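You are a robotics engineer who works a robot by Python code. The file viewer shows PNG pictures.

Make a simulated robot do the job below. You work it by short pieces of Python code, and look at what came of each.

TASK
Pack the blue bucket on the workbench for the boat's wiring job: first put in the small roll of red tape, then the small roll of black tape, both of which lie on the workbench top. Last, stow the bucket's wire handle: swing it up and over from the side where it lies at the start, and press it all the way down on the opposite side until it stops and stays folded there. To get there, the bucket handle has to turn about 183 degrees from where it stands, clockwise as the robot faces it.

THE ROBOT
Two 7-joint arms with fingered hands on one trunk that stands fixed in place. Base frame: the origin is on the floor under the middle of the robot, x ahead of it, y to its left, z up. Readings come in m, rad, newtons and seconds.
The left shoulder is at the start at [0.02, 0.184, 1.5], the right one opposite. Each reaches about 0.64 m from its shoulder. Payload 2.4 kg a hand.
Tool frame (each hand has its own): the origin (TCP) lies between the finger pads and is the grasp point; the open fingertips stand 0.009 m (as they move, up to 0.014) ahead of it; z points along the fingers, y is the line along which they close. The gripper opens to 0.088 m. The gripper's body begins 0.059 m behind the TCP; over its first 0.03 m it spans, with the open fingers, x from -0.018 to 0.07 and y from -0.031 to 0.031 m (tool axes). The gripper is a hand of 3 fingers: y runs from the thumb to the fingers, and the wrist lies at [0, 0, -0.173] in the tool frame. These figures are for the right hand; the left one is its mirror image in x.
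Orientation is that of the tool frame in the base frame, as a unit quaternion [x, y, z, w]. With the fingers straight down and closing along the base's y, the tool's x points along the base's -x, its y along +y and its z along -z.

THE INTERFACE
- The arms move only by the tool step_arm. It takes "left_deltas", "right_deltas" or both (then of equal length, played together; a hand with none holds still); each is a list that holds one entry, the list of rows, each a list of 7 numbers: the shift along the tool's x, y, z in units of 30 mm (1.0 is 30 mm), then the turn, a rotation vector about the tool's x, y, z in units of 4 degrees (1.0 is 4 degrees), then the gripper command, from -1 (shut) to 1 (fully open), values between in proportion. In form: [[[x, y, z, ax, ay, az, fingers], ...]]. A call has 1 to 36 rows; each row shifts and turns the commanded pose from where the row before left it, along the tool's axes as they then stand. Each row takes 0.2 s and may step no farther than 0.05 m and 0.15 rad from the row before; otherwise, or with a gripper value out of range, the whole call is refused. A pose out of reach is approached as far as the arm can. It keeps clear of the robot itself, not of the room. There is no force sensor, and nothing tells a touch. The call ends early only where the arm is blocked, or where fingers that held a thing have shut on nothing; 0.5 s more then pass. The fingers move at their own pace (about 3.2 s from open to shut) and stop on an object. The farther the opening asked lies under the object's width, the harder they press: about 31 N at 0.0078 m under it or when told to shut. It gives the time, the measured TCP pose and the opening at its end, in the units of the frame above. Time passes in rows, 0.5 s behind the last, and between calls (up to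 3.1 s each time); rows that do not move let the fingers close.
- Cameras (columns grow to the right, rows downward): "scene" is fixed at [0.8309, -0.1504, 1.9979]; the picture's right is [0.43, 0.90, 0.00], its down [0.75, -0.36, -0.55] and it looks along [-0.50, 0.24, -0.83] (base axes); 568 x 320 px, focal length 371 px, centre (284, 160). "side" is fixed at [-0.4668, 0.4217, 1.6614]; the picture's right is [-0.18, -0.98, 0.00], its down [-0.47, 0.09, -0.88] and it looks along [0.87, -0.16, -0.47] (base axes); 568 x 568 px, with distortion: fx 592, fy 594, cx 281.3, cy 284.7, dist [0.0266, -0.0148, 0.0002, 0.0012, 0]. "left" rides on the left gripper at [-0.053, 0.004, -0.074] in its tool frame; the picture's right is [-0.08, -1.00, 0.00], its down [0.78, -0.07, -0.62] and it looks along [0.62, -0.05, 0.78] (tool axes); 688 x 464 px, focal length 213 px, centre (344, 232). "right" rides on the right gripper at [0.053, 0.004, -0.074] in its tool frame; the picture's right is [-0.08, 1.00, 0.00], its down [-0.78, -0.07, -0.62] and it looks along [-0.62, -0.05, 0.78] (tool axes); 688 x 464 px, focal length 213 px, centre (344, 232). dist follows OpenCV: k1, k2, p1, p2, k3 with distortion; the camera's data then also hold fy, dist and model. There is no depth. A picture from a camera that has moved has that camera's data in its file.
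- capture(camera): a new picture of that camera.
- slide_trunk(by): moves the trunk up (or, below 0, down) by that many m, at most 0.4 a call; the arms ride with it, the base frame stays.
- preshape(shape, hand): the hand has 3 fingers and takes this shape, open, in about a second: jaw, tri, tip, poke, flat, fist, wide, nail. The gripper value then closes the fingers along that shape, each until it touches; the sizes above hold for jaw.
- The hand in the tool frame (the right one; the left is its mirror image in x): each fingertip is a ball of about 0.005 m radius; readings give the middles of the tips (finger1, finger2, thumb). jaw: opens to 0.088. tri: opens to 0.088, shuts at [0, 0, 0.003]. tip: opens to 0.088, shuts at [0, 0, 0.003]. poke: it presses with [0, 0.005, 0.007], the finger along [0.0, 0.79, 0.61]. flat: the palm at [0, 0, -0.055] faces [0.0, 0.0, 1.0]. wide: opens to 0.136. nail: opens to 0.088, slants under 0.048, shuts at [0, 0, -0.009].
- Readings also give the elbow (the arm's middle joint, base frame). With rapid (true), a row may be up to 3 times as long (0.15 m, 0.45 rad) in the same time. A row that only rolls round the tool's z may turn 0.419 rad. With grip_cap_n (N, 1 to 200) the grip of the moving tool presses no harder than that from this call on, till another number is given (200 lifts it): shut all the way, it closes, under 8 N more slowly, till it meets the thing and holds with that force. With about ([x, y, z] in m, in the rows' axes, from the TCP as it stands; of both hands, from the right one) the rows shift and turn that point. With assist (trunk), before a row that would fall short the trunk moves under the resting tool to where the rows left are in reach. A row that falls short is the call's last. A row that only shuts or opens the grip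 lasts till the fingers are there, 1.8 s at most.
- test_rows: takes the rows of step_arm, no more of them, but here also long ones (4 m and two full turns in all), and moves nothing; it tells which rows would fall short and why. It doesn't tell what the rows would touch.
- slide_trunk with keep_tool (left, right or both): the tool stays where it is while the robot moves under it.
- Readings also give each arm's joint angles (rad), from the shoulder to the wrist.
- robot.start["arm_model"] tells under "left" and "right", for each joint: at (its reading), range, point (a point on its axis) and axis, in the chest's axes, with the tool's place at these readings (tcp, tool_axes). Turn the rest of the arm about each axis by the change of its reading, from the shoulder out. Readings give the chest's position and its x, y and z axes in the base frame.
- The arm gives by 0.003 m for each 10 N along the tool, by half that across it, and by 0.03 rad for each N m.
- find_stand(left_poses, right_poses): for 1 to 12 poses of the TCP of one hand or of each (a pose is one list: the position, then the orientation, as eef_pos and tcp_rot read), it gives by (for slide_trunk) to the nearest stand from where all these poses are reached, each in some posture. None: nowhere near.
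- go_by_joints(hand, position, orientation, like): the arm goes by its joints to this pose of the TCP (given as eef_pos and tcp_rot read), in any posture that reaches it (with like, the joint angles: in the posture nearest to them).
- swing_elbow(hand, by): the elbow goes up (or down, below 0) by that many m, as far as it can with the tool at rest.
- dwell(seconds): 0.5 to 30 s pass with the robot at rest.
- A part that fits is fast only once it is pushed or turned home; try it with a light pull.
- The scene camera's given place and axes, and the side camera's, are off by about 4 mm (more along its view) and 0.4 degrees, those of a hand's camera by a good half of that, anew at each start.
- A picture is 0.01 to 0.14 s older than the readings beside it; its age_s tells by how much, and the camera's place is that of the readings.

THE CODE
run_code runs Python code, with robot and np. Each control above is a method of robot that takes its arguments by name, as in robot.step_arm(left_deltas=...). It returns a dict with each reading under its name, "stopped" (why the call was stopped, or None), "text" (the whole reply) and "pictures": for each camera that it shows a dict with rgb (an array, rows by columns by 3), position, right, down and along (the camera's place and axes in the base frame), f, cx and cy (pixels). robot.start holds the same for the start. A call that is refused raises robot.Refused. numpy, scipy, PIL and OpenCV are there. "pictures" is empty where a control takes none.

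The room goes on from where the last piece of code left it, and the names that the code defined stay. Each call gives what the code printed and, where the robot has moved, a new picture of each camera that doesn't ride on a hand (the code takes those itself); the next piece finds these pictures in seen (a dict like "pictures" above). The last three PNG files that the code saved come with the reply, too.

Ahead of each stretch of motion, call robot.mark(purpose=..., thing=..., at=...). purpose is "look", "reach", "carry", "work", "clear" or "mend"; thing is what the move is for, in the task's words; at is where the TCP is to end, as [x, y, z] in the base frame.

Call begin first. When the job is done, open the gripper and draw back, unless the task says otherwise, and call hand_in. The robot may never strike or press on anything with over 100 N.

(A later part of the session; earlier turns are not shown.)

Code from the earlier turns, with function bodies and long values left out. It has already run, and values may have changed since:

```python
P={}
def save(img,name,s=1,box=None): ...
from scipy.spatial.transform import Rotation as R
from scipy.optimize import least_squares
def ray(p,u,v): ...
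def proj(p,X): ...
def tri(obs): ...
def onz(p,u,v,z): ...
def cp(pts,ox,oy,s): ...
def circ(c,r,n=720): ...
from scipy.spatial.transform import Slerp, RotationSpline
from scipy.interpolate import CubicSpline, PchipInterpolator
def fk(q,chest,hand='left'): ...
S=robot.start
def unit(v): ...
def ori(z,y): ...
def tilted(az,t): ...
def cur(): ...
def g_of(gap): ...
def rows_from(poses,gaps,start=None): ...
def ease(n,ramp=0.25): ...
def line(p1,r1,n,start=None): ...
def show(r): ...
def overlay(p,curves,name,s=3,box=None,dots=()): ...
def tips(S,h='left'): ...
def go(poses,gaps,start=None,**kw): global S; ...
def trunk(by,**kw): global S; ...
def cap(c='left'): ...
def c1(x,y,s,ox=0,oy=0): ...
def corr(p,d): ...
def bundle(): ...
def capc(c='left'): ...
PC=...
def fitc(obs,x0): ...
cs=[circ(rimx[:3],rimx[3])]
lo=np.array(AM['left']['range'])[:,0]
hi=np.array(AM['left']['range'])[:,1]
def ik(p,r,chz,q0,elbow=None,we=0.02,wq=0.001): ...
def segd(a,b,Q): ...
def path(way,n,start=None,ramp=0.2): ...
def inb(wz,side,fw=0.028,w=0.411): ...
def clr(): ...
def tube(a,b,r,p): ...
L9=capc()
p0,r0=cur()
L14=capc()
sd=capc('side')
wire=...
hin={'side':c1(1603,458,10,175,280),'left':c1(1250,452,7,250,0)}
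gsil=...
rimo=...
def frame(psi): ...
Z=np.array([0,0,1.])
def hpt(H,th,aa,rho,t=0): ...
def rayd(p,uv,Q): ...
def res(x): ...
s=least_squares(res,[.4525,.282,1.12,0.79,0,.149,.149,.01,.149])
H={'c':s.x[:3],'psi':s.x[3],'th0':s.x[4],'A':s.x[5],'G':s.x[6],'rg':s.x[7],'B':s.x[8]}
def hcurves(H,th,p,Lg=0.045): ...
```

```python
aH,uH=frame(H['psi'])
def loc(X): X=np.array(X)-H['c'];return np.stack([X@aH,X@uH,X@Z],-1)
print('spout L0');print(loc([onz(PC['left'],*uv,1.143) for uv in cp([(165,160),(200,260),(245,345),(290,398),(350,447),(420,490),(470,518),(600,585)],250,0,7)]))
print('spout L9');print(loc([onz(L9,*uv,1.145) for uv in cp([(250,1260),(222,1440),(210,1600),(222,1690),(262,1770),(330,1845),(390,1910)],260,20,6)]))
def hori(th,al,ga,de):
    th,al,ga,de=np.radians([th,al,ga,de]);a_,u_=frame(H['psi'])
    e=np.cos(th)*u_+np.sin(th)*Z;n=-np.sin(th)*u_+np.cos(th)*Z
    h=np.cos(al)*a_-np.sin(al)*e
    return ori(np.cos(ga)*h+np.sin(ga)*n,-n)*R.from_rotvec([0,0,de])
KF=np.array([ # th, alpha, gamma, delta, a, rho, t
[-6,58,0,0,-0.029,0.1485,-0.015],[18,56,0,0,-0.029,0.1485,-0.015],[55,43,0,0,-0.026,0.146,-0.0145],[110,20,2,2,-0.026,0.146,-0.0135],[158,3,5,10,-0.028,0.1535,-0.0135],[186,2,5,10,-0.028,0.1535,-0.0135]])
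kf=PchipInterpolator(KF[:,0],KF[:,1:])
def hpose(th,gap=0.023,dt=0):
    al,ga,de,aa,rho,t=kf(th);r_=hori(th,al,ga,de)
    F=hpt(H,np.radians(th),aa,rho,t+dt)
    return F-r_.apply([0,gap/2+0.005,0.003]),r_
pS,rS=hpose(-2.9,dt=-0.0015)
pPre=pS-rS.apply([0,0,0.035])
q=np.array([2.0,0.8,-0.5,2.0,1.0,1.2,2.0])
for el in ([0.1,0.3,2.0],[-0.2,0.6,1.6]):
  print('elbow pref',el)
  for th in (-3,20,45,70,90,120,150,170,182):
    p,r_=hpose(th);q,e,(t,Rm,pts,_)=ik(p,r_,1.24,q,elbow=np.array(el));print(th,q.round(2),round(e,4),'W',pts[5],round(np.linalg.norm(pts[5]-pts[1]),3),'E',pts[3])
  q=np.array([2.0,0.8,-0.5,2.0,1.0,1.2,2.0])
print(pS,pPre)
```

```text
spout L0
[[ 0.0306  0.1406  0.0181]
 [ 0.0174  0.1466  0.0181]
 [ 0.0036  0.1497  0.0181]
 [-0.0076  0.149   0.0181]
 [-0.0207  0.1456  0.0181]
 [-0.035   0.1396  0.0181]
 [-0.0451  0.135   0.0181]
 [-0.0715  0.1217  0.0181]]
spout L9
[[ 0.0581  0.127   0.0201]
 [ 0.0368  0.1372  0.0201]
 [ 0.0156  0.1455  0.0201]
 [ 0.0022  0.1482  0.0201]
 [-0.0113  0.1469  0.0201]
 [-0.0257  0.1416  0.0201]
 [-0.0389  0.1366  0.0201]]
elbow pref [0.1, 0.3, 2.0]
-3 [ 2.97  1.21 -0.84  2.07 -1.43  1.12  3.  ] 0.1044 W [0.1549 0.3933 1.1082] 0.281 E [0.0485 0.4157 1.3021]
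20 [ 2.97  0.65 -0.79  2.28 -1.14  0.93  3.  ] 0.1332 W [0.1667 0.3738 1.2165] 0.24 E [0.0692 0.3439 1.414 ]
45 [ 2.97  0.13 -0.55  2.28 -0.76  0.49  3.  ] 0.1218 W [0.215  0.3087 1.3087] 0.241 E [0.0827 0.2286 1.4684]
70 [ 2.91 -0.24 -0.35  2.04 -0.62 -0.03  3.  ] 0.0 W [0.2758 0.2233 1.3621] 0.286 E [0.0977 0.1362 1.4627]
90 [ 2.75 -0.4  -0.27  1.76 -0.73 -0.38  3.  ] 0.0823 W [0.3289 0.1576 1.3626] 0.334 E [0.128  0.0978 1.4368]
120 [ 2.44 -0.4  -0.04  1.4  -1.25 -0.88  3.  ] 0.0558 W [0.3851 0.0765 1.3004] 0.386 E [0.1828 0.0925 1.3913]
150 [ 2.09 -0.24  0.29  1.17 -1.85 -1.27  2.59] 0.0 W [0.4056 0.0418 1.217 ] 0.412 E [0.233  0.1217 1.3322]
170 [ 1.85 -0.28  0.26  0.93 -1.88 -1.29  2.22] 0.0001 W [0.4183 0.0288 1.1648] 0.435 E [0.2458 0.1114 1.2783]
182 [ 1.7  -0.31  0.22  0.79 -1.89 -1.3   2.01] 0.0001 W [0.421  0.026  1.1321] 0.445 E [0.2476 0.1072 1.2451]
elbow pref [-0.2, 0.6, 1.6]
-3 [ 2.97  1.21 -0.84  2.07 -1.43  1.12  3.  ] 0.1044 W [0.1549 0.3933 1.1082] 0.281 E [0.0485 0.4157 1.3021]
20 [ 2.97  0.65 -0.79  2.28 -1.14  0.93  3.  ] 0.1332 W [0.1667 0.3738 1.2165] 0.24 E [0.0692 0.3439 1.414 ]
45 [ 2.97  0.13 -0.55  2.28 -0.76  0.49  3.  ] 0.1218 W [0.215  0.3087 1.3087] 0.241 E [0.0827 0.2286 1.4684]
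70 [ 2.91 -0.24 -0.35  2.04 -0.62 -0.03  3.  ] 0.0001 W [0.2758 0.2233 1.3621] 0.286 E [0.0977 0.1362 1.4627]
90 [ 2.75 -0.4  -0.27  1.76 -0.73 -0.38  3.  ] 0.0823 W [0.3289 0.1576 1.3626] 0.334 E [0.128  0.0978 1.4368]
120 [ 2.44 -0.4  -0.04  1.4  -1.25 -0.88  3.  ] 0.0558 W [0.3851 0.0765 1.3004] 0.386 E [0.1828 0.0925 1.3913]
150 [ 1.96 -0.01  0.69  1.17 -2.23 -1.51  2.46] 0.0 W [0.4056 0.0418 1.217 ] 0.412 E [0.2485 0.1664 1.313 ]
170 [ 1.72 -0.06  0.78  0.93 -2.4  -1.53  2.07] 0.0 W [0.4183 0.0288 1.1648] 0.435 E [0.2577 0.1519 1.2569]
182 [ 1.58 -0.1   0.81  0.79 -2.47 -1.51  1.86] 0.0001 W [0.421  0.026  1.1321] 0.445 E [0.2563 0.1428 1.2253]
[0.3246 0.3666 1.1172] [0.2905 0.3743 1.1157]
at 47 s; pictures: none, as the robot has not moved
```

```python
rng=np.random.default_rng(0)
def ik_fast(p,r,chz,q,it=40):
    chest=np.array([0.0005,-0.0003,chz]);Rt=r.as_matrix();q=q.copy()
    for i in range(it):
        t,Rm,pts,ax=fk(q,chest);e=np.r_[p-t,0.2*R.from_matrix(Rt@Rm.T).as_rotvec()]
        if np.linalg.norm(e)<2e-4: break
        J=np.vstack([np.cross(ax,t-pts).T,0.2*ax.T]);dq=J.T@np.linalg.solve(J@J.T+1e-5*np.eye(6),e)
        q+=dq*min(1,0.5/np.abs(dq).max())
    return q,np.linalg.norm(e),pts
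def wrap(q): return (q+np.pi)%(2*np.pi)-np.pi
def marg(q): return np.minimum(q-lo,hi-q).min()
def swivel(pts):
    w=unit(pts[5]-pts[1]);up=unit(Z-w*(Z@w));lf=np.cross(up,w);e=pts[3]-pts[1]
    return np.degrees(np.arctan2(e@lf,e@up))
def family(p,r,chz,q):
    q,e,pts=ik_fast(p,r,chz,q,80);out=[];chest=np.array([0.0005,-0.0003,chz])
    for tg in range(-30,181,30):
        for i in range(60):
            t,Rm,pts,ax=fk(q,chest);sw=swivel(pts);er=(tg-sw+180)%360-180
            if abs(er)<1: break
            J=np.vstack([np.cross(ax,t-pts).T,0.2*ax.T]);n=np.linalg.svd(J)[2][-1]
            ds=((swivel(fk(q+1e-3*n,chest)[2])-sw+180)%360-180)/1e-3
            q,e,pts=ik_fast(p,r,chz,q+n*np.clip(er/ds,-.3,.3))
        out.append((tg,wrap(q.copy())))
    return out
qs=np.array([2.2,0.3,-0.3,1.5,0.3,-0.7,1.4])
for chz in (1.24,):
  for th in (-3,20,50,90,130,182):
    print('chz',chz,'th',th)
    for tg,q in family(*hpose(th),chz,qs):
        q2=q.copy();q2[4]+=np.pi;q2[5]*=-1;q2[6]+=np.pi;q2=wrap(q2)
        if q[5]>0:q,q2=q2,q
        print('  ',tg,q.round(2),round(marg(q),2),q2[4:].round(2),round(marg(q2),2))
```

```text
chz 1.24 th -3
   -30 [ 2.02  0.52 -0.74  2.02  2.21 -2.01  0.29] 0.0 [-0.93  2.01 -2.85] 0.0
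   0 [ 2.37  0.85 -0.66  2.02  1.9  -1.6   0.07] 0.41 [-1.24  1.6  -3.07] -0.07
   30 [ 2.89  1.17 -0.81  2.02  1.67 -1.16 -0.03] 0.07 [-1.47  1.16  3.11] -0.11
   60 [-2.03  1.31 -1.81  2.02  1.4  -0.71 -0.01] -0.88 [-1.74  0.71  3.13] -0.88
   90 [-1.03  1.05 -2.44  2.02  0.71 -0.29  0.47] 0.12 [-2.44  0.29 -2.67] 0.12
   120 [-0.59  0.7  -2.47  2.02 -1.01 -0.39  1.98] 0.1 [ 2.13  0.39 -1.16] 0.1
   150 [-0.26  0.39 -2.34  2.02 -1.48 -0.82  2.23] 0.22 [ 1.66  0.82 -0.91] 0.22
   180 [ 0.08  0.13 -2.13  2.02 -1.73 -1.27  2.21] 0.44 [ 1.42  1.27 -0.93] 0.44
chz 1.24 th 20
   -30 [ 2.4   0.18 -1.    2.23  2.09 -1.58  0.33] 0.28 [-1.05  1.58 -2.81] 0.19
   0 [ 2.78  0.45 -0.85  2.23  1.94 -1.15  0.12] 0.19 [-1.21  1.15 -3.02] -0.02
   30 [-3.1   0.76 -0.83  2.23  1.85 -0.69 -0.07] -1.95 [-1.29  0.69  3.07] -1.95
   60 [-2.51  1.04 -1.03  2.23  2.01 -0.23 -0.46] -1.36 [-1.13  0.23  2.68] -1.36
   90 [-1.5   1.15 -1.68  2.23 -1.94 -0.28 -3.01] -0.35 [1.2  0.28 0.13] -0.35
   120 [-0.62  0.97 -2.2   2.23 -1.86 -0.74  2.96] 0.04 [ 1.28  0.74 -0.18] 0.28
   150 [-0.1   0.67 -2.32  2.23 -1.95 -1.21  2.77] 0.23 [ 1.19  1.21 -0.37] 0.24
   180 [ 0.29  0.37 -2.26  2.23 -2.12 -1.64  2.55] 0.28 [ 1.02  1.64 -0.59] 0.28
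chz 1.24 th 50
   -30 [ 2.74 -0.29 -0.8   2.22  2.01 -0.73  0.51] 0.11 [-1.13  0.73 -2.63] 0.11
   0 [ 3.01  0.07 -0.5   2.22  2.27 -0.31 -0.01] -0.05 [-0.87  0.31  3.13] -0.13
   30 [-3.09  0.5  -0.28  2.22 -2.34 -0.29 -1.94] -1.94 [0.81 0.29 1.2 ] -1.94
   60 [-2.98  0.93 -0.09  2.22 -2.01 -0.69 -2.52] -1.83 [1.13 0.69 0.63] -1.83
   90 [-3.1   1.38  0.29  2.22 -2.05 -1.13 -2.78] -1.94 [1.09 1.13 0.36] -1.94
   120 [ 0.72  1.28  3.    2.22 -2.19 -1.54 -3.04] -0.44 [0.95 1.54 0.1 ] -0.44
   150 [ 0.72  0.83 -3.01  2.22 -2.45 -1.9   2.91] -0.44 [ 0.69  1.9  -0.23] -0.44
   180 [ 0.84  0.39 -2.82  2.22 -2.86 -2.13  2.44] -0.25 [ 0.28  2.13 -0.7 ] -0.25
chz 1.24 th 90
   -30 [ 2.75 -0.42 -0.26  1.8  -0.87 -0.36 -3.11] -0.11 [2.27 0.36 0.03] -0.02
   0 [ 2.78 -0.04  0.09  1.8  -1.46 -0.74 -2.79] 0.18 [1.69 0.74 0.35] 0.18
   30 [ 2.68  0.34  0.46  1.8  -1.76 -1.17 -2.81] 0.19 [1.39 1.17 0.33] 0.29
   60 [ 2.39  0.64  0.94  1.8  -2.04 -1.56 -2.95] 0.05 [1.1  1.56 0.19] 0.44
   90 [ 1.89  0.76  1.62  1.8  -2.39 -1.91  3.08] -0.08 [ 0.75  1.91 -0.06] 0.1
   120 [ 1.42  0.61  2.27  1.8  -2.88 -2.11  2.67] -0.11 [ 0.26  2.11 -0.47] -0.11
   150 [ 1.16  0.3   2.74  1.8   2.83 -2.1   2.18] -0.17 [-0.31  2.1  -0.97] -0.17
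   180 [ 1.07 -0.09  3.1   1.8   2.35 -1.88  1.78] -0.53 [-0.79  1.88 -1.36] -0.53
chz 1.24 th 130
   -30 [ 2.32 -0.55 -0.21  1.35 -1.2  -0.82  2.9 ] -0.15 [ 1.94  0.82 -0.25] -0.15
   0 [ 2.32 -0.24  0.21  1.35 -1.64 -1.15  2.96] 0.05 [ 1.5   1.15 -0.19] 0.16
   30 [ 2.19  0.05  0.62  1.35 -2.02 -1.48  2.87] 0.13 [ 1.12  1.48 -0.27] 0.45
   60 [ 1.95  0.25  1.08  1.35 -2.43 -1.75  2.66] 0.26 [ 0.71  1.75 -0.48] 0.26
   90 [ 1.63  0.33  1.59  1.35 -2.91 -1.9   2.35] -0.05 [ 0.23  1.9  -0.79] 0.11
   120 [ 1.32  0.24  2.11  1.35  2.85 -1.89  2.  ] 0.01 [-0.29  1.89 -1.15] 0.12
   150 [ 1.09  0.02  2.56  1.35  2.38 -1.72  1.7 ] 0.01 [-0.76  1.72 -1.45] 0.01
   180 [ 0.98 -0.27  2.97  1.35  1.98 -1.44  1.51] -0.4 [-1.17  1.44 -1.64] -0.4
chz 1.24 th 182
   -30 [ 1.68 -0.56 -0.45  0.8  -1.24 -1.02  2.02] -0.16 [ 1.9   1.02 -1.13] -0.16
   0 [ 1.72 -0.37  0.05  0.8  -1.73 -1.23  2.03] 0.03 [ 1.41  1.23 -1.11] 0.03
   30 [ 1.66 -0.19  0.52  0.8  -2.19 -1.42  1.95] 0.21 [ 0.95  1.42 -1.19] 0.21
   60 [ 1.53 -0.05  1.    0.8  -2.66 -1.56  1.79] 0.2 [ 0.48  1.56 -1.35] 0.36
   90 [ 1.34  0.02  1.48  0.8   3.14 -1.61  1.59] -0.28 [-0.    1.61 -1.55] 0.4
   120 [ 1.15 -0.01  1.97  0.8   2.65 -1.56  1.39] 0.21 [-0.49  1.56 -1.75] 0.39
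   150 [ 1.   -0.13  2.44  0.8   2.19 -1.42  1.23] 0.12 [-0.95  1.42 -1.91] 0.12
   180 [ 0.91 -0.3   2.91  0.8   1.73 -1.23  1.15] -0.35 [-1.42  1.23 -1.99] -0.35
at 47 s; pictures: none, as the robot has not moved
```

```python
KF=np.array([ # th, alpha, gamma, delta, a, rho, t
[-6,58,0,0,-0.029,0.1495,-0.015],[18,57,0,0,-0.029,0.1495,-0.015],[55,46,0,0,-0.026,0.146,-0.0145],[110,20,4,2,-0.024,0.146,-0.0135],[158,0,10,10,-0.026,0.1535,-0.0135],[186,-2,10,10,-0.026,0.1535,-0.0135]])
kf=PchipInterpolator(KF[:,0],KF[:,1:])
pS,rS=hpose(-2.9,dt=-0.0015);pPre=pS-rS.apply([0,0,0.04])
p0,r0=cur();sl=Slerp([0,1],R.concatenate([r0,rS]));print(np.degrees((r0.inv()*rS).magnitude()))
for dz in (0,0.02,0.04,0.06,0.08):
    ps=[(p0+[0,-0.01,0.12+dz],r0),(np.array([0.42,0.315,1.18]),sl(0.12)),(np.array([0.36,0.345,1.22]),sl(0.5)),(np.array([0.295,0.372,1.19]),sl(0.85)),(pPre,rS),(pS,rS)]
    ths=np.linspace(4,183,28);ps+=[hpose(t) for t in ths]
    ps=[(p-[0,0,dz],r_) for p,r_ in ps]
    print(dz,robot.test_rows(left_deltas=[rows_from(ps,0.03)])['text'])
```

```text
113.68728890028636
0 left hand would fall short: row 20, 21, 22, 23, 24, 25, 26, 27 (row 20: joint 2, 7 at its end (1 is at the shoulder); short by 0.004 m and 0.035 rad; another posture of the arm reaches the last pose; with assist the robot looks for a place from which the rows are in reach)
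left fingertips at the last pose, as now bent (base frame): [[0.556, 0.148, 1.152], [0.545, 0.16, 1.156], [0.527, 0.157, 1.073]]
0.02 every row is in reach
left fingertips at the last pose, as now bent (base frame): [[0.556, 0.148, 1.132], [0.545, 0.16, 1.136], [0.527, 0.157, 1.053]]
0.04 every row is in reach
left fingertips at the last pose, as now bent (base frame): [[0.556, 0.148, 1.112], [0.545, 0.16, 1.116], [0.527, 0.157, 1.033]]
0.06 every row is in reach
left fingertips at the last pose, as now bent (base frame): [[0.556, 0.148, 1.092], [0.546, 0.16, 1.096], [0.527, 0.157, 1.013]]
0.08 left hand would fall short: row 18, 19, 20, 21, 22, 23, 24, 25, 26, 27, 28, 29, 30, 31, 32, 33, 34 (row 18: joint 2, 5 at its end (1 is at the shoulder); short by 0.005 m and 0.035 rad; another posture of the arm reaches the last pose; with assist the robot looks for a place from which the rows are in reach)
left fingertips at the last pose, as now bent (base frame): [[0.556, 0.148, 1.072], [0.546, 0.16, 1.076], [0.527, 0.157, 0.993]]
at 47 s; pictures: scene, side
```

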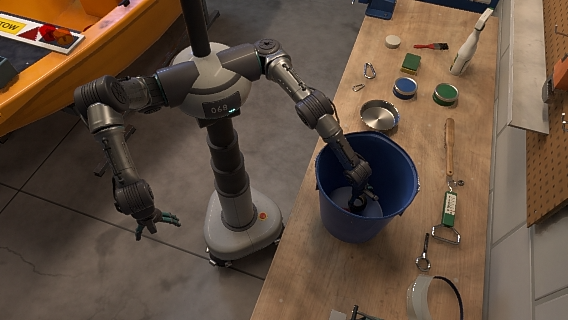

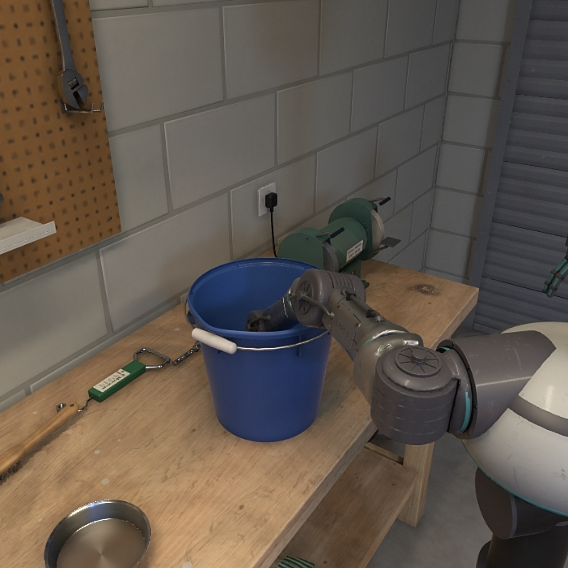

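```python
def handpts(gap):
    o=[];ty=gap/2+0.005;ky=0.024+0.28*gap
    for x,sg in((-.008,1),(.008,1),(0,-1)):
        for s_ in np.linspace(0,1,6):
            o.append([x,sg*(ty+(ky-ty)*s_),0.003-0.03*s_,0.0055+0.002*s_]);o.append([x,sg*(ky+(0.021-ky)*s_),-0.027-0.033*s_,0.0075])
    for y in(-.013,.013):
        for z in(-.072,-.085): o.append([0,y,z,.019])
    o+=[[-.057,.004,-.078,.015],[-.035,.004,-.09,.012],[.028,0,-.07,.011],[.028,0,-.085,.011],[0,0,-.11,.022],[0,0,-.135,.032],[0,0,-.173,.045]]
    return np.array(o)
def bucket_clear(p,r_,gap):
    hp=handpts(gap);X=loc(p+r_.apply(hp[:,:3]));rr=np.hypot(X[:,0],X[:,1]);z=X[:,2]+H['c'][2]
    ang=np.abs(np.arctan2(X[:,0],X[:,1]));ro=0.138+0.0115*np.exp(-(ang/0.25)**2)
    d1=np.hypot(rr-(ro-0.003),np.maximum(0,np.abs(z-1.14)-0.003))-0.003
    zc=np.clip(z,.88,1.14);d2=np.hypot(rr-(0.101+(zc-.88)*0.118),z-zc)-0.002
    d=np.minimum(d1,d2)-hp[:,3];return round(float(d.min()),4),int(d.argmin())
robot.mark(purpose='clear',thing='small roll of black tape',at=[0.42,0.315,1.18])
r=trunk(0.04)
p0,r0=cur();sl=Slerp([0,1],R.concatenate([r0,rS]))
way=[(p0+[0,-0.008,0.11],r0),([0.42,0.315,1.18],sl(0.12)),([0.36,0.345,1.22],sl(0.5)),([0.292,0.373,1.19],sl(0.85)),(pPre,rS)]
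ps=path(way,28);gs=np.interp(np.arange(28),[0,3,14],[0.073,0.073,0.038])
print([bucket_clear(*pr,g) for pr,g in zip(ps,gs)])
print([(t,bucket_clear(*hpose(t),0.023)) for t in (-3,0,3,6,9,12,15,20,160,165,170,174,178,182,184)])
t=robot.test_rows(left_deltas=[rows_from(ps,gs)])['text'];print(t)
if t.startswith('every') and min(bucket_clear(*pr,g)[0] for pr,g in zip(ps,gs))>0.008:
    robot.mark(purpose='reach',thing="bucket's wire handle",at=list(map(float,pS)))
    r=go(ps,gs)
print(pPre,rS.as_quat())
L15=capc();sd=capc('side')
overlay(L15,hcurves(H,H['th0'],L15,0.0425),'a.png',2.5)
overlay(sd,hcurves(H,H['th0'],sd,0.0425),'b.png',4,(60,180,420,480))
```

```text
stopped None
time 48.5
left_eef_pos [0.436, 0.3219, 0.9622]
left_tcp_rot [-0.118, 0.986, 0.102, 0.059]
left_finger_gap 0.0727
left_fingertips [[-0.0081, 0.0412, 0.0038], [0.0081, 0.0408, 0.0035], [-0.0001, -0.043, 0.0023]]
left_joint angles [1.63, 0.112, -0.314, 0.892, 0.178, -0.63, 1.559]
left_elbow [0.2578, 0.2172, 1.268]
chest position [0.0008, -0.0003, 1.2802]
[(0.019, 12), (0.0215, 12), (0.0253, 12), (0.0299, 12), (0.0359, 12), (0.0411, 12), (0.0451, 12), (0.0469, 20), (0.0492, 14), (0.0528, 12), (0.057, 12), (0.0586, 12), (0.058, 12), (0.0568, 12), (0.0558, 12), (0.0527, 12), (0.0483, 12), (0.0439, 12), (0.0417, 12), (0.0425, 12), (0.0446, 12), (0.0447, 12), (0.042, 12), (0.0413, 12), (0.0442, 12), (0.044, 24), (0.0437, 24), (0.0439, 24)]
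[(-3, (0.0032, 24)), (0, (0.0024, 24)), (3, (0.004, 24)), (6, (0.0075, 12)), (9, (0.0028, 12)), (12, (0.0014, 12)), (15, (0.0018, 12)), (20, (0.0101, 12)), (160, (0.0112, 28)), (165, (0.0075, 24)), (170, (0.0091, 24)), (174, (0.0074, 12)), (178, (0.0039, 12)), (182, (0.005, 12)), (184, (0.0066, 14))]
every row is in reach
left fingertips at the last pose, as now bent (base frame): [[0.291, 0.381, 1.074], [0.288, 0.365, 1.075], [0.285, 0.376, 1.158]]
Traceback (most recent call last):
  File "code28", line 27, in <module>
    r=go(ps,gs)
  File "code6", line 5, in go
    r=robot.step_arm(left_deltas=[rows],**kw);S={**S,**r};show(r);return r
Refused: row 15 steps farther than a row can; nothing moved
at 49 s; pictures: scene, side
```

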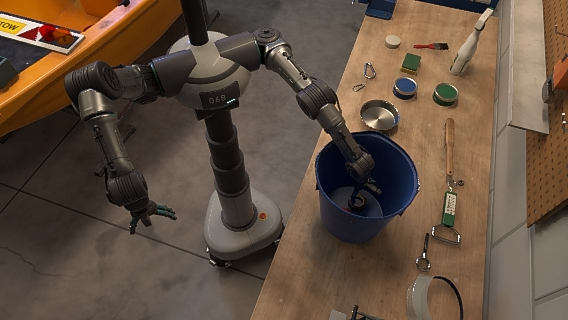

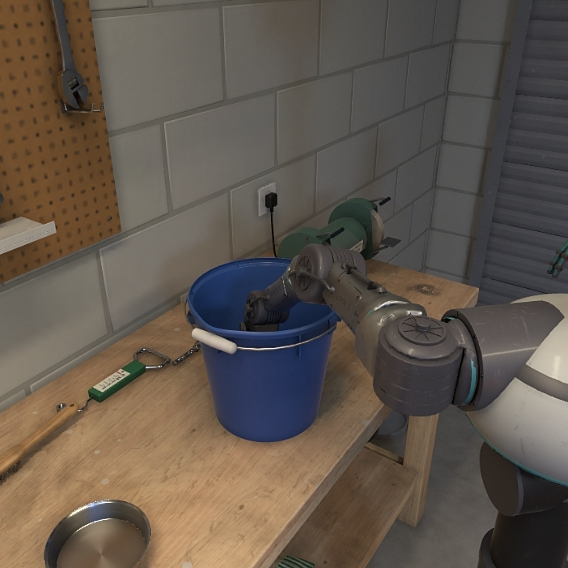

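```python
def path(way,n,start=None,ramp=0.2,wr=0.2):
    way=[start or cur()]+[(np.array(p,float),r) for p,r in way]
    Pp=np.array([w[0] for w in way]);Rs=R.concatenate([w[1] for w in way])
    dl=np.hypot(np.linalg.norm(np.diff(Pp,axis=0),axis=1),wr*(Rs[:-1].inv()*Rs[1:]).magnitude())
    t=np.r_[0,np.cumsum(dl)];t/=t[-1]
    sp=PchipInterpolator(t,Pp);rv=PchipInterpolator(t,(Rs[0].inv()*Rs).as_rotvec())
    return [(sp(min(s,1)),Rs[0]*R.from_rotvec(rv(min(s,1)))) for s in ease(n,ramp)]
ps=path(way,30,wr=0.25,ramp=0.15);gs=np.interp(np.arange(30),[0,3,14],[0.073,0.073,0.038])
rw=np.array(rows_from(ps,gs));print(np.linalg.norm(rw[:,:3],axis=1).max()*.03,np.radians(4*np.linalg.norm(rw[:,3:6],axis=1).max()))
cl=min(bucket_clear(*pr,g)[0] for pr,g in zip(ps,gs));print(cl)
t=robot.test_rows(left_deltas=[rows_from(ps,gs)])['text'];print(t)
if t.startswith('every') and cl>0.008:
    robot.mark(purpose='reach',thing="bucket's wire handle",at=list(map(float,pS)))
    r=go(ps,gs)
print(pPre,rS.as_quat())
L15=capc();sd=capc('side')
overlay(L15,hcurves(H,H['th0'],L15,0.0425),'a.png',2.5)
overlay(sd,hcurves(H,H['th0'],sd,0.0425),'b.png',4,(60,180,420,480))
```

```text
0.028319109835884773 0.11229298712232576
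0.0192
every row is in reach
left fingertips at the last pose, as now bent (base frame): [[0.291, 0.381, 1.074], [0.287, 0.365, 1.075], [0.285, 0.376, 1.158]]
stopped None
time 55.0
left_eef_pos [0.2829, 0.3763, 1.1157]
left_tcp_rot [0.437, -0.536, 0.569, -0.445]
left_finger_gap 0.0376
left_fingertips [[-0.0075, 0.0244, 0.0038], [0.0076, 0.0238, 0.0049], [-0.0004, -0.0253, 0.0032]]
left_joint angles [2.546, 1.208, -0.757, 1.948, 1.623, -1.438, -0.061]
left_elbow [0.074, 0.4133, 1.327]
chest position [0.0003, -0.0005, 1.2816]
[0.2849 0.3761 1.1155] [ 0.4395 -0.5342  0.5698 -0.4436]
at 55 s; pictures: scene, side, a.png, b.png
```

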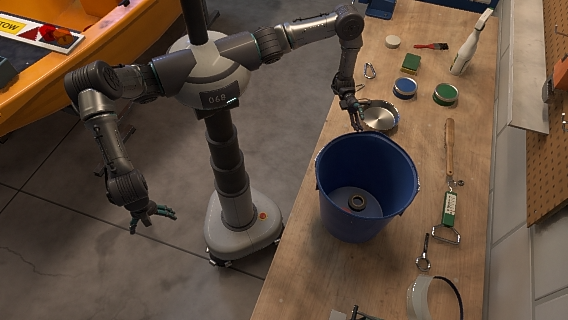

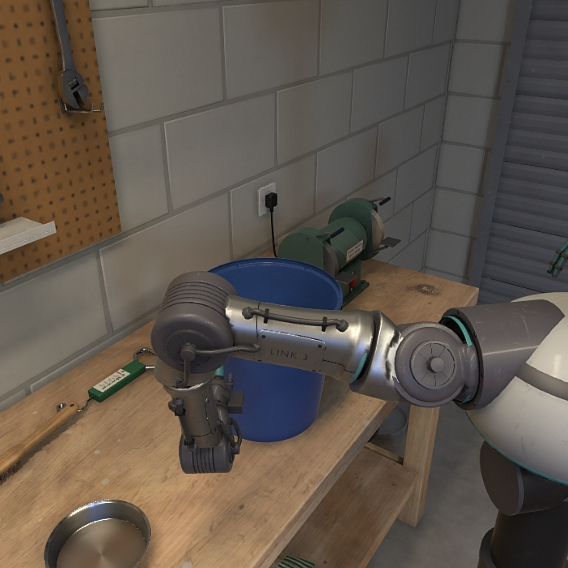

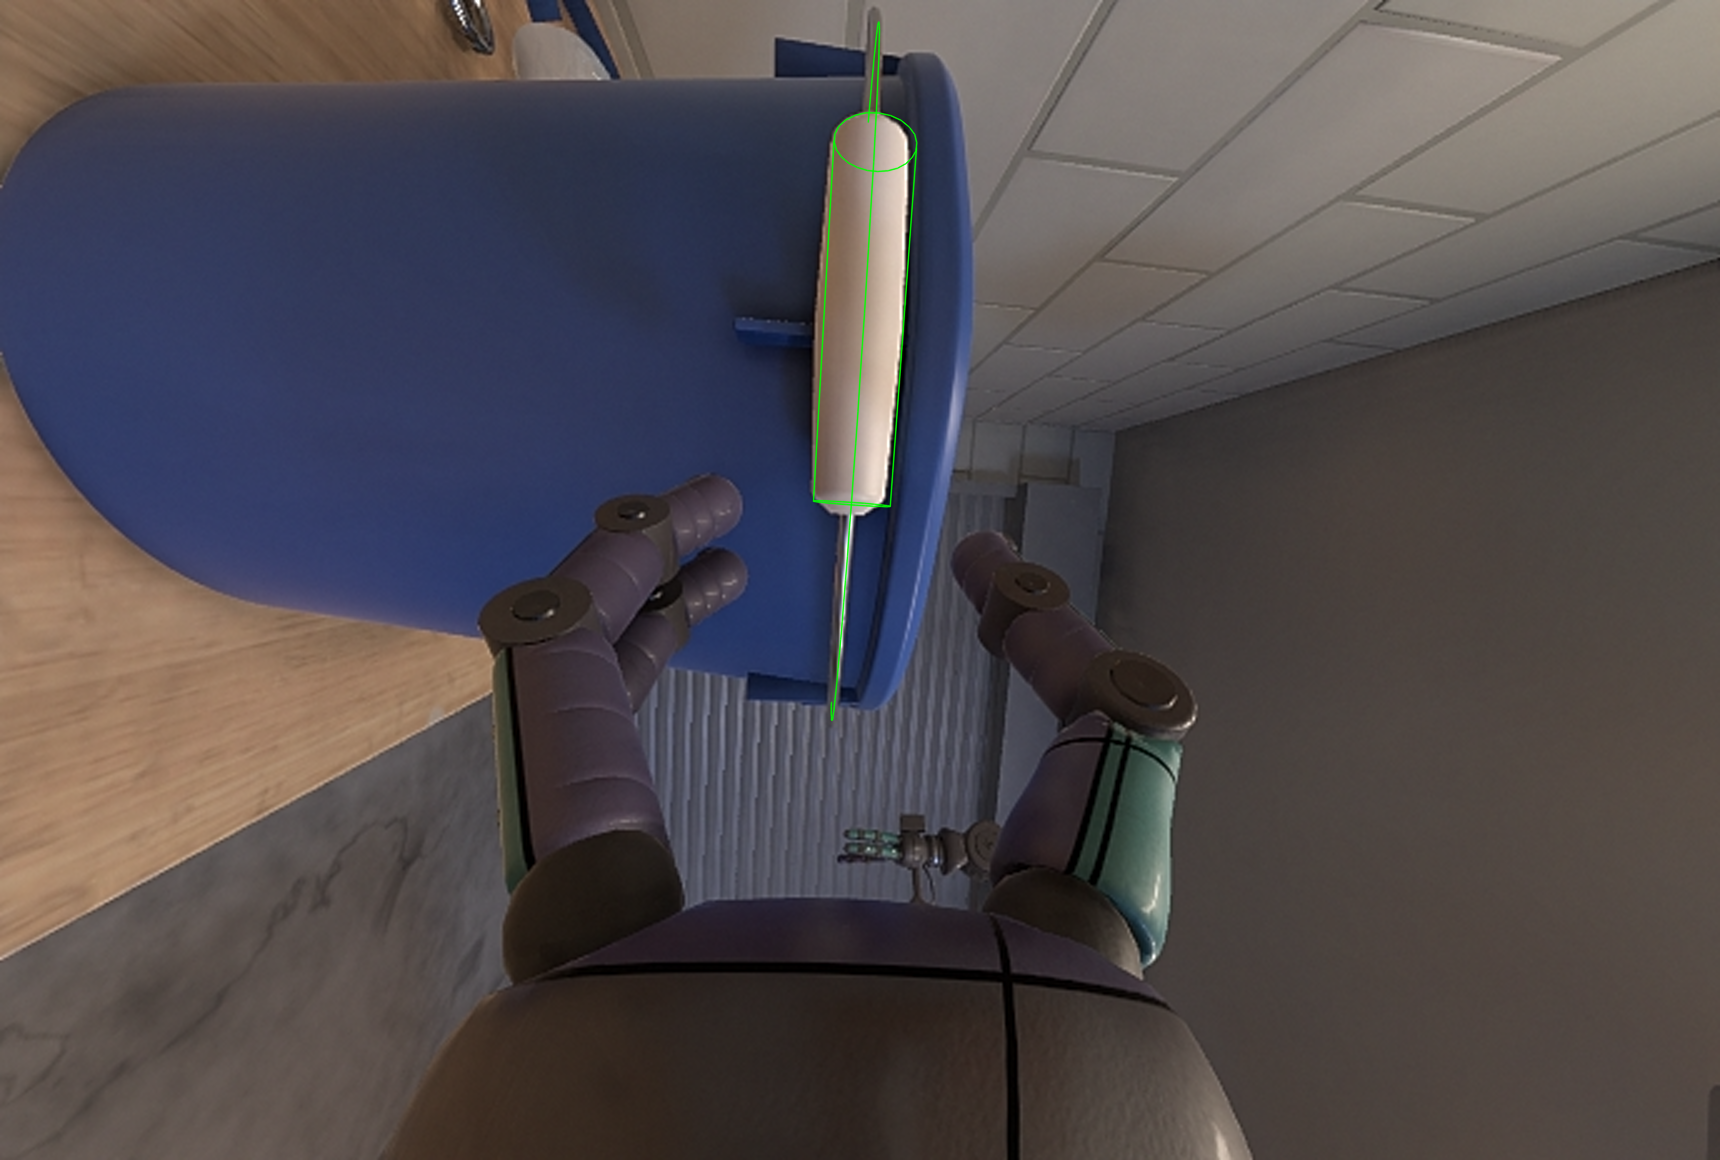

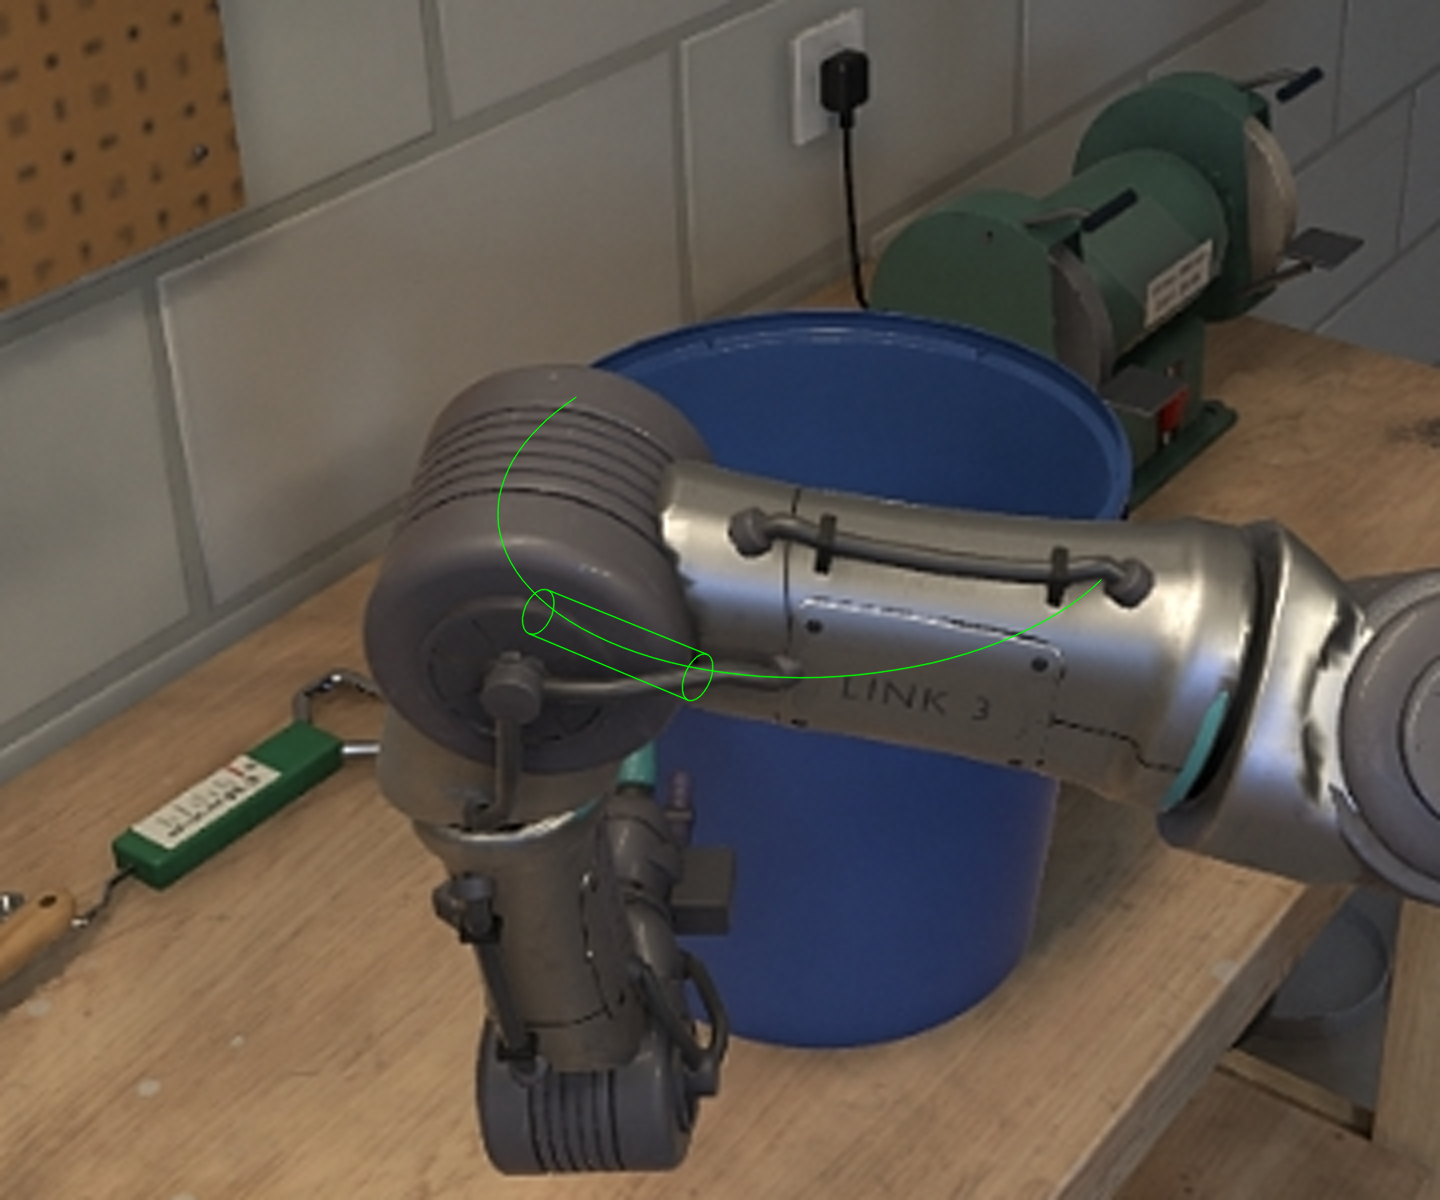

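```python
KF0=KF.copy()
for dg in (-8,-4,0,4,8):
  for da in (-8,0,8):
    KF=KF0.copy();KF[2,2]+=dg;KF[3,2]+=dg*.5;KF[2,1]+=da;KF[3,1]+=da*.5;kf=PchipInterpolator(KF[:,0],KF[:,1:])
    ps=[(pS,rS)]+[hpose(t) for t in np.r_[8,20,np.linspace(25,160,30),171,183]]
    print(dg,da,robot.test_rows(left_deltas=[rows_from(ps,0.03)])['text'].split('\n')[0][:170])
KF=KF0.copy();kf=PchipInterpolator(KF[:,0],KF[:,1:])
```

```text
-8 -8 left hand would fall short: row 14, 15, 16, 17, 18, 19, 20, 21, 22, 23, 24, 25, 26, 27, 28, 29, 30, 31, 32, 33, 34 (row 14: joint 2, 5 at its end (1 is at the shoulder); 
-8 0 every row is in reach
-8 8 left hand would fall short: row 20, 21, 22, 23, 24, 25, 26, 27 (row 20: joint 2, 7 at its end (1 is at the shoulder); short by 0.012 m and 0.105 rad; another posture of t
-4 -8 left hand would fall short: row 14, 15, 16, 17, 18, 19, 20, 21, 22, 23, 24, 25, 26, 27, 28, 29, 30, 31, 32, 33, 34, 35 (row 14: joint 2, 5 at its end (1 is at the shoulde
-4 0 every row is in reach
-4 8 left hand would fall short: row 20, 21, 22, 23, 24, 25, 26, 27, 28 (row 20: joint 2, 7 at its end (1 is at the shoulder); short by 0.011 m and 0.087 rad; another posture 
0 -8 left hand would fall short: row 14, 15, 16, 17, 18, 19, 20, 21, 22, 23, 24, 25, 26, 27, 28, 29, 30, 31, 32, 33, 34, 35 (row 14: joint 2, 5 at its end (1 is at the shoulde
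0 0 every row is in reach
0 8 left hand would fall short: row 20, 21, 22, 23, 24, 25, 26, 27, 28 (row 20: joint 2, 7 at its end (1 is at the shoulder); short by 0.01 m and 0.087 rad; another posture o
4 -8 left hand would fall short: row 15, 16, 17, 18, 19, 20, 21, 22, 23, 24, 25, 26, 27, 28, 29, 30, 31, 32, 33, 34, 35 (row 15: joint 2, 5 at its end (1 is at the shoulder); 
4 0 left hand would fall short: row 17, 18, 19, 20, 21, 22, 23, 24, 25, 26, 27, 28 (row 17: joint 2, 5 at its end (1 is at the shoulder); short by 0.011 m and 0.087 rad; anot
4 8 every row is in reach
8 -8 left hand would fall short: row 15, 16, 17, 18, 19, 20, 21, 22, 23, 24, 25, 26, 27, 28, 29, 30, 31, 32, 33, 34, 35 (row 15: joint 2, 5 at its end (1 is at the shoulder); 
8 0 left hand would fall short: row 17, 18, 19, 20, 21, 22, 23, 24, 25, 26, 27, 28, 29, 30, 31, 32, 33, 34, 35 (row 17: joint 2, 5 at its end (1 is at the shoulder); short by
8 8 every row is in reach
at 55 s; pictures: scene, side
```

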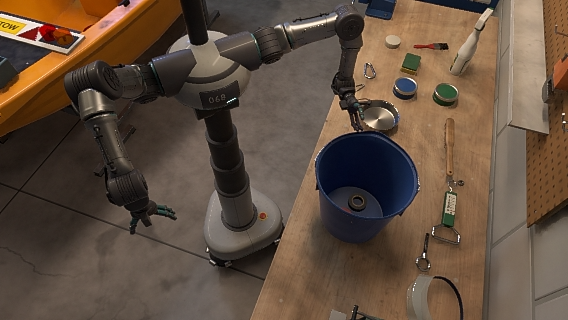

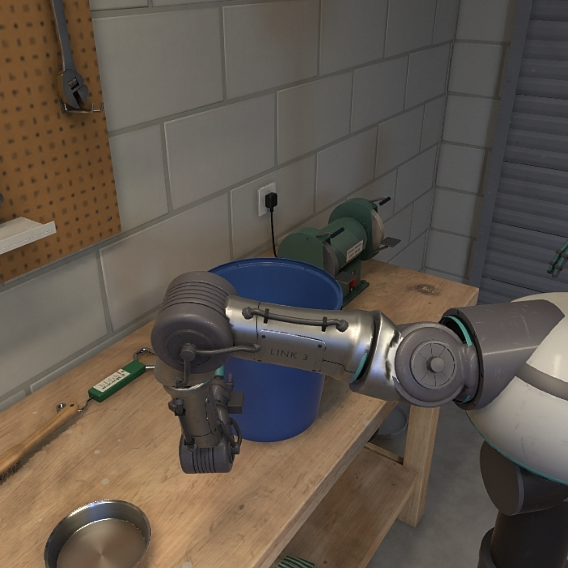

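```python
KF=KF0.copy();KF[2,1]+=2.5;KF[3,1]+=1.25;kf=PchipInterpolator(KF[:,0],KF[:,1:])
pS,rS=hpose(-2.9,dt=-0.0015);pS=pS-rS.apply([0,0,0.001])
ps=line(pS,rS,7);gs=np.linspace(0.036,0.024,7)
robot.mark(purpose='reach',thing="bucket's wire handle",at=list(map(float,pS)))
r=go(ps,gs,grip_cap_n=6);cmd=(pS,rS)
def hloc(X,th):
    l=loc(X);th=np.radians(th);return np.stack([l[...,0],l[...,1]*np.cos(th)+l[...,2]*np.sin(th),-l[...,1]*np.sin(th)+l[...,2]*np.cos(th)],-1)
print(pS,hloc(tips(S),-2.9))
L16=capc();sc=capc('scene')
overlay(L16,hcurves(H,H['th0'],L16,0.0425),'a.png',4,(180,0,520,340),dots=list(tips(S)))
overlay(sc,cs,'b.png',8,(295,85,445,255))
```

```text
stopped None
time 56.6
left_eef_pos [0.324, 0.3671, 1.1154]
left_tcp_rot [0.439, -0.534, 0.572, -0.442]
left_finger_gap 0.0241
left_fingertips [[-0.0079, 0.0166, 0.0033], [0.0082, 0.0168, 0.0036], [0.0002, -0.0181, 0.0026]]
left_joint angles [2.524, 1.285, -0.527, 1.892, 1.642, -1.227, -0.065]
left_elbow [0.0715, 0.4178, 1.3122]
chest position [0.0004, -0.0004, 1.2816]
[0.3229 0.3675 1.1171] [[-0.0223  0.1532 -0.0184]
 [-0.0358  0.1445 -0.0186]
 [-0.0295  0.1497  0.0163]]
at 57 s; pictures: scene, side, a.png, b.png
```

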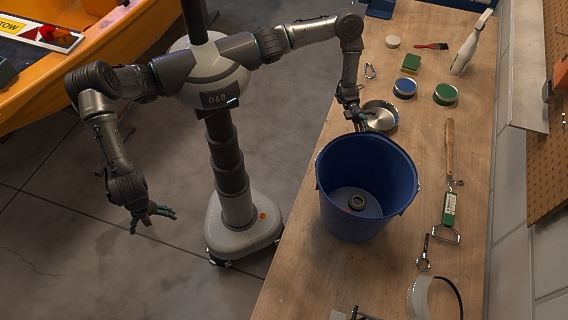

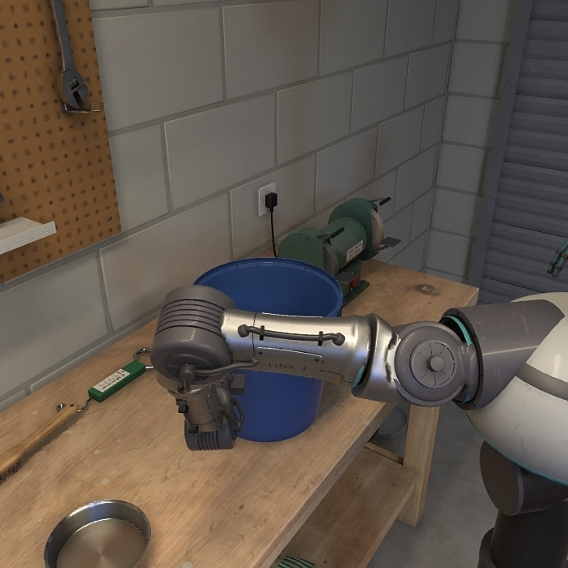

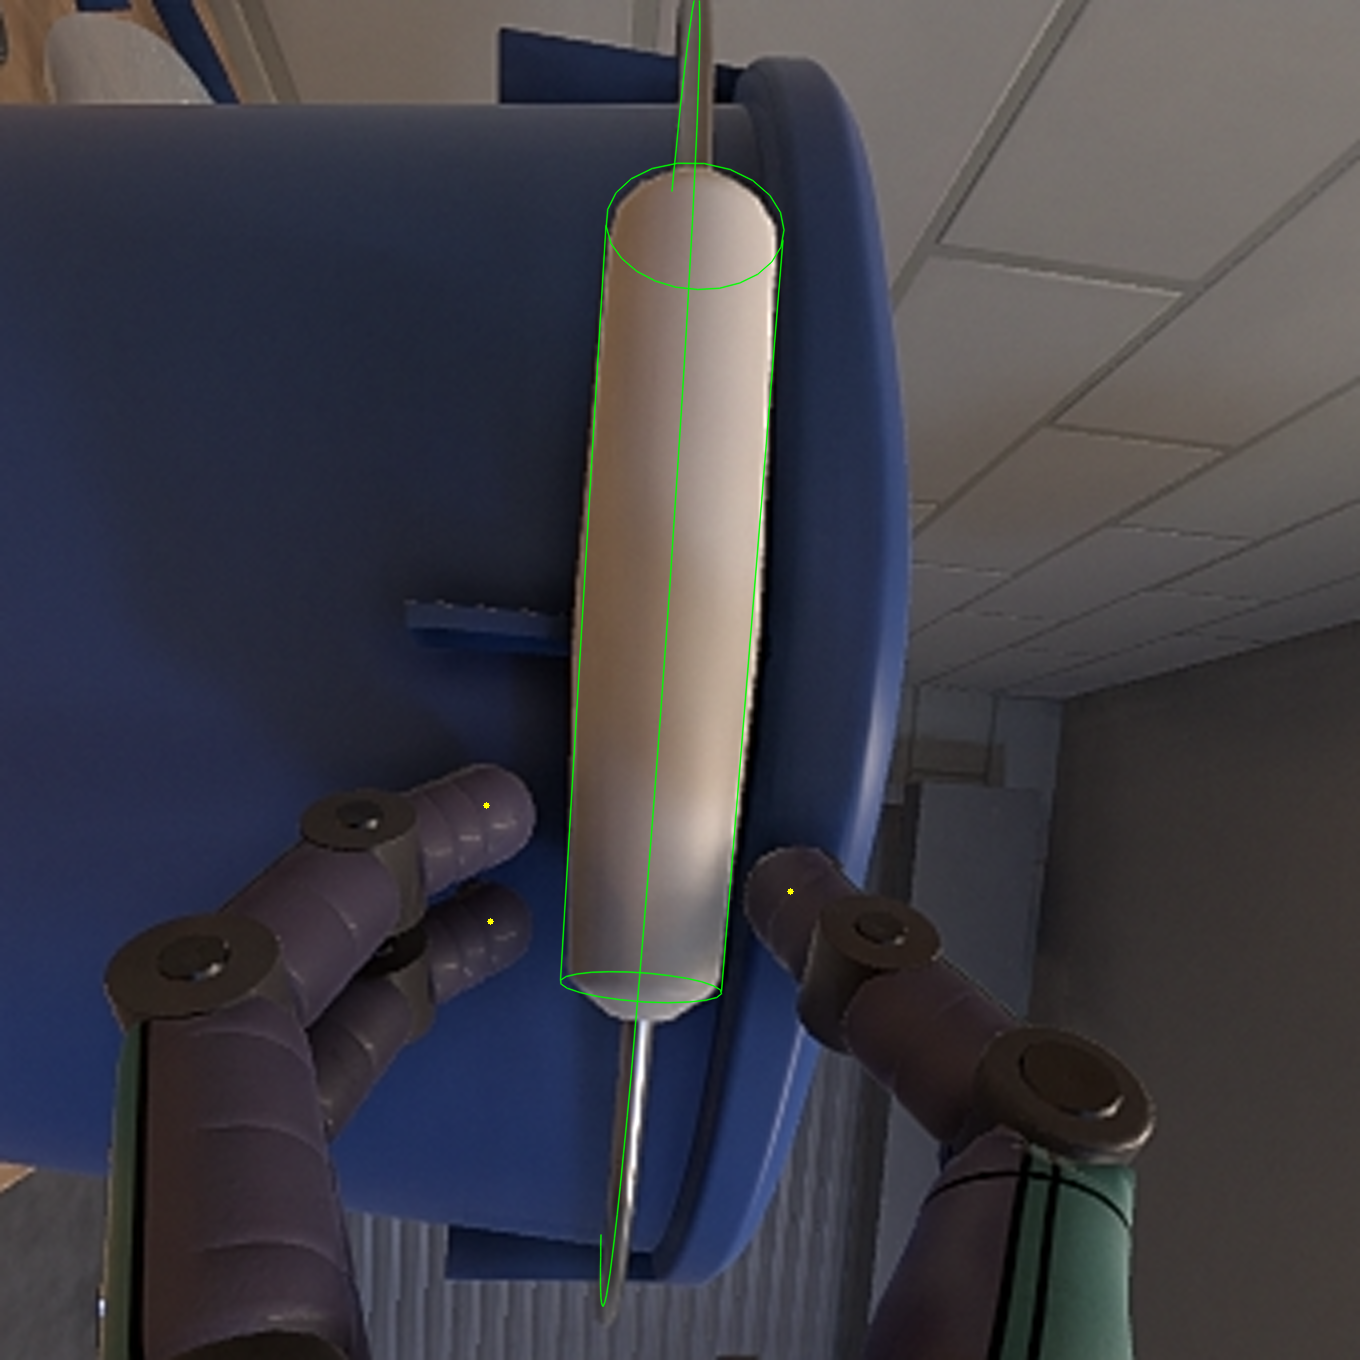

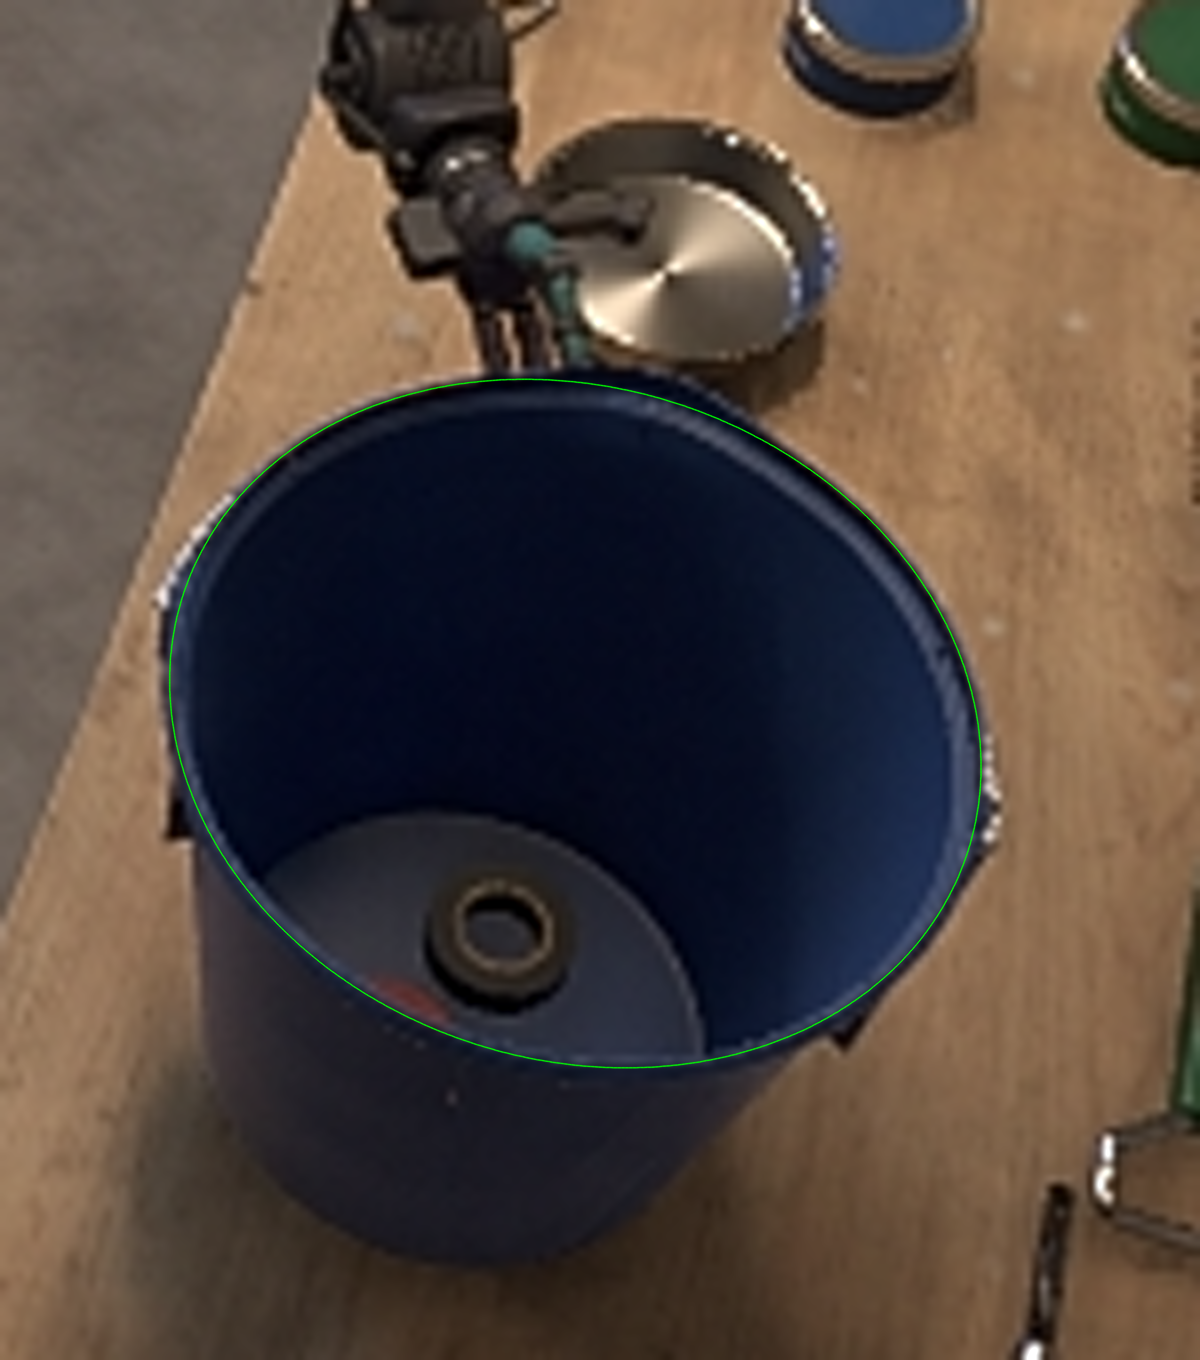

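```python
robot.mark(purpose='work',thing="bucket's wire handle",at=list(map(float,hpose(181.5)[0])))
st=((cmd[0]+cur()[0])/2,cmd[1])
ths=-3.5+(28+3.5)*ease(11,0.3)
ps=[hpose(t) for t in ths]
r=go(ps,0.024,start=st);cmd=ps[-1]
print(cmd[0],hloc(tips(S),28))
L17=capc();sc=capc('scene');sd=capc('side')
rimO=[circ([*H['c'][:2],1.144],0.138)]
overlay(L17,hcurves(H,np.radians(28),L17,0.0425)+rimO,'a.png',2.5,dots=list(tips(S)))
overlay(sc,cs+hcurves(H,np.radians(28),sc,0.0425),'b.png',8,(295,85,445,255))
```

```text
stopped None
time 59.3
left_eef_pos [0.3383, 0.3545, 1.1976]
left_tcp_rot [-0.457, 0.698, -0.359, 0.42]
left_finger_gap 0.025
left_fingertips [[-0.0078, 0.0173, 0.0032], [0.008, 0.0169, 0.0032], [0.0002, -0.0181, 0.0026]]
left_joint angles [2.707, 0.401, -0.794, 2.241, 2.005, -1.063, 0.056]
left_elbow [0.1257, 0.2956, 1.4657]
chest position [0.0004, -0.0, 1.2796]
[0.3376 0.3542 1.1973] [[-0.0214  0.1529 -0.0154]
 [-0.0345  0.1441 -0.0149]
 [-0.0282  0.149   0.02  ]]
at 59 s; pictures: scene, side, a.png, b.png
```

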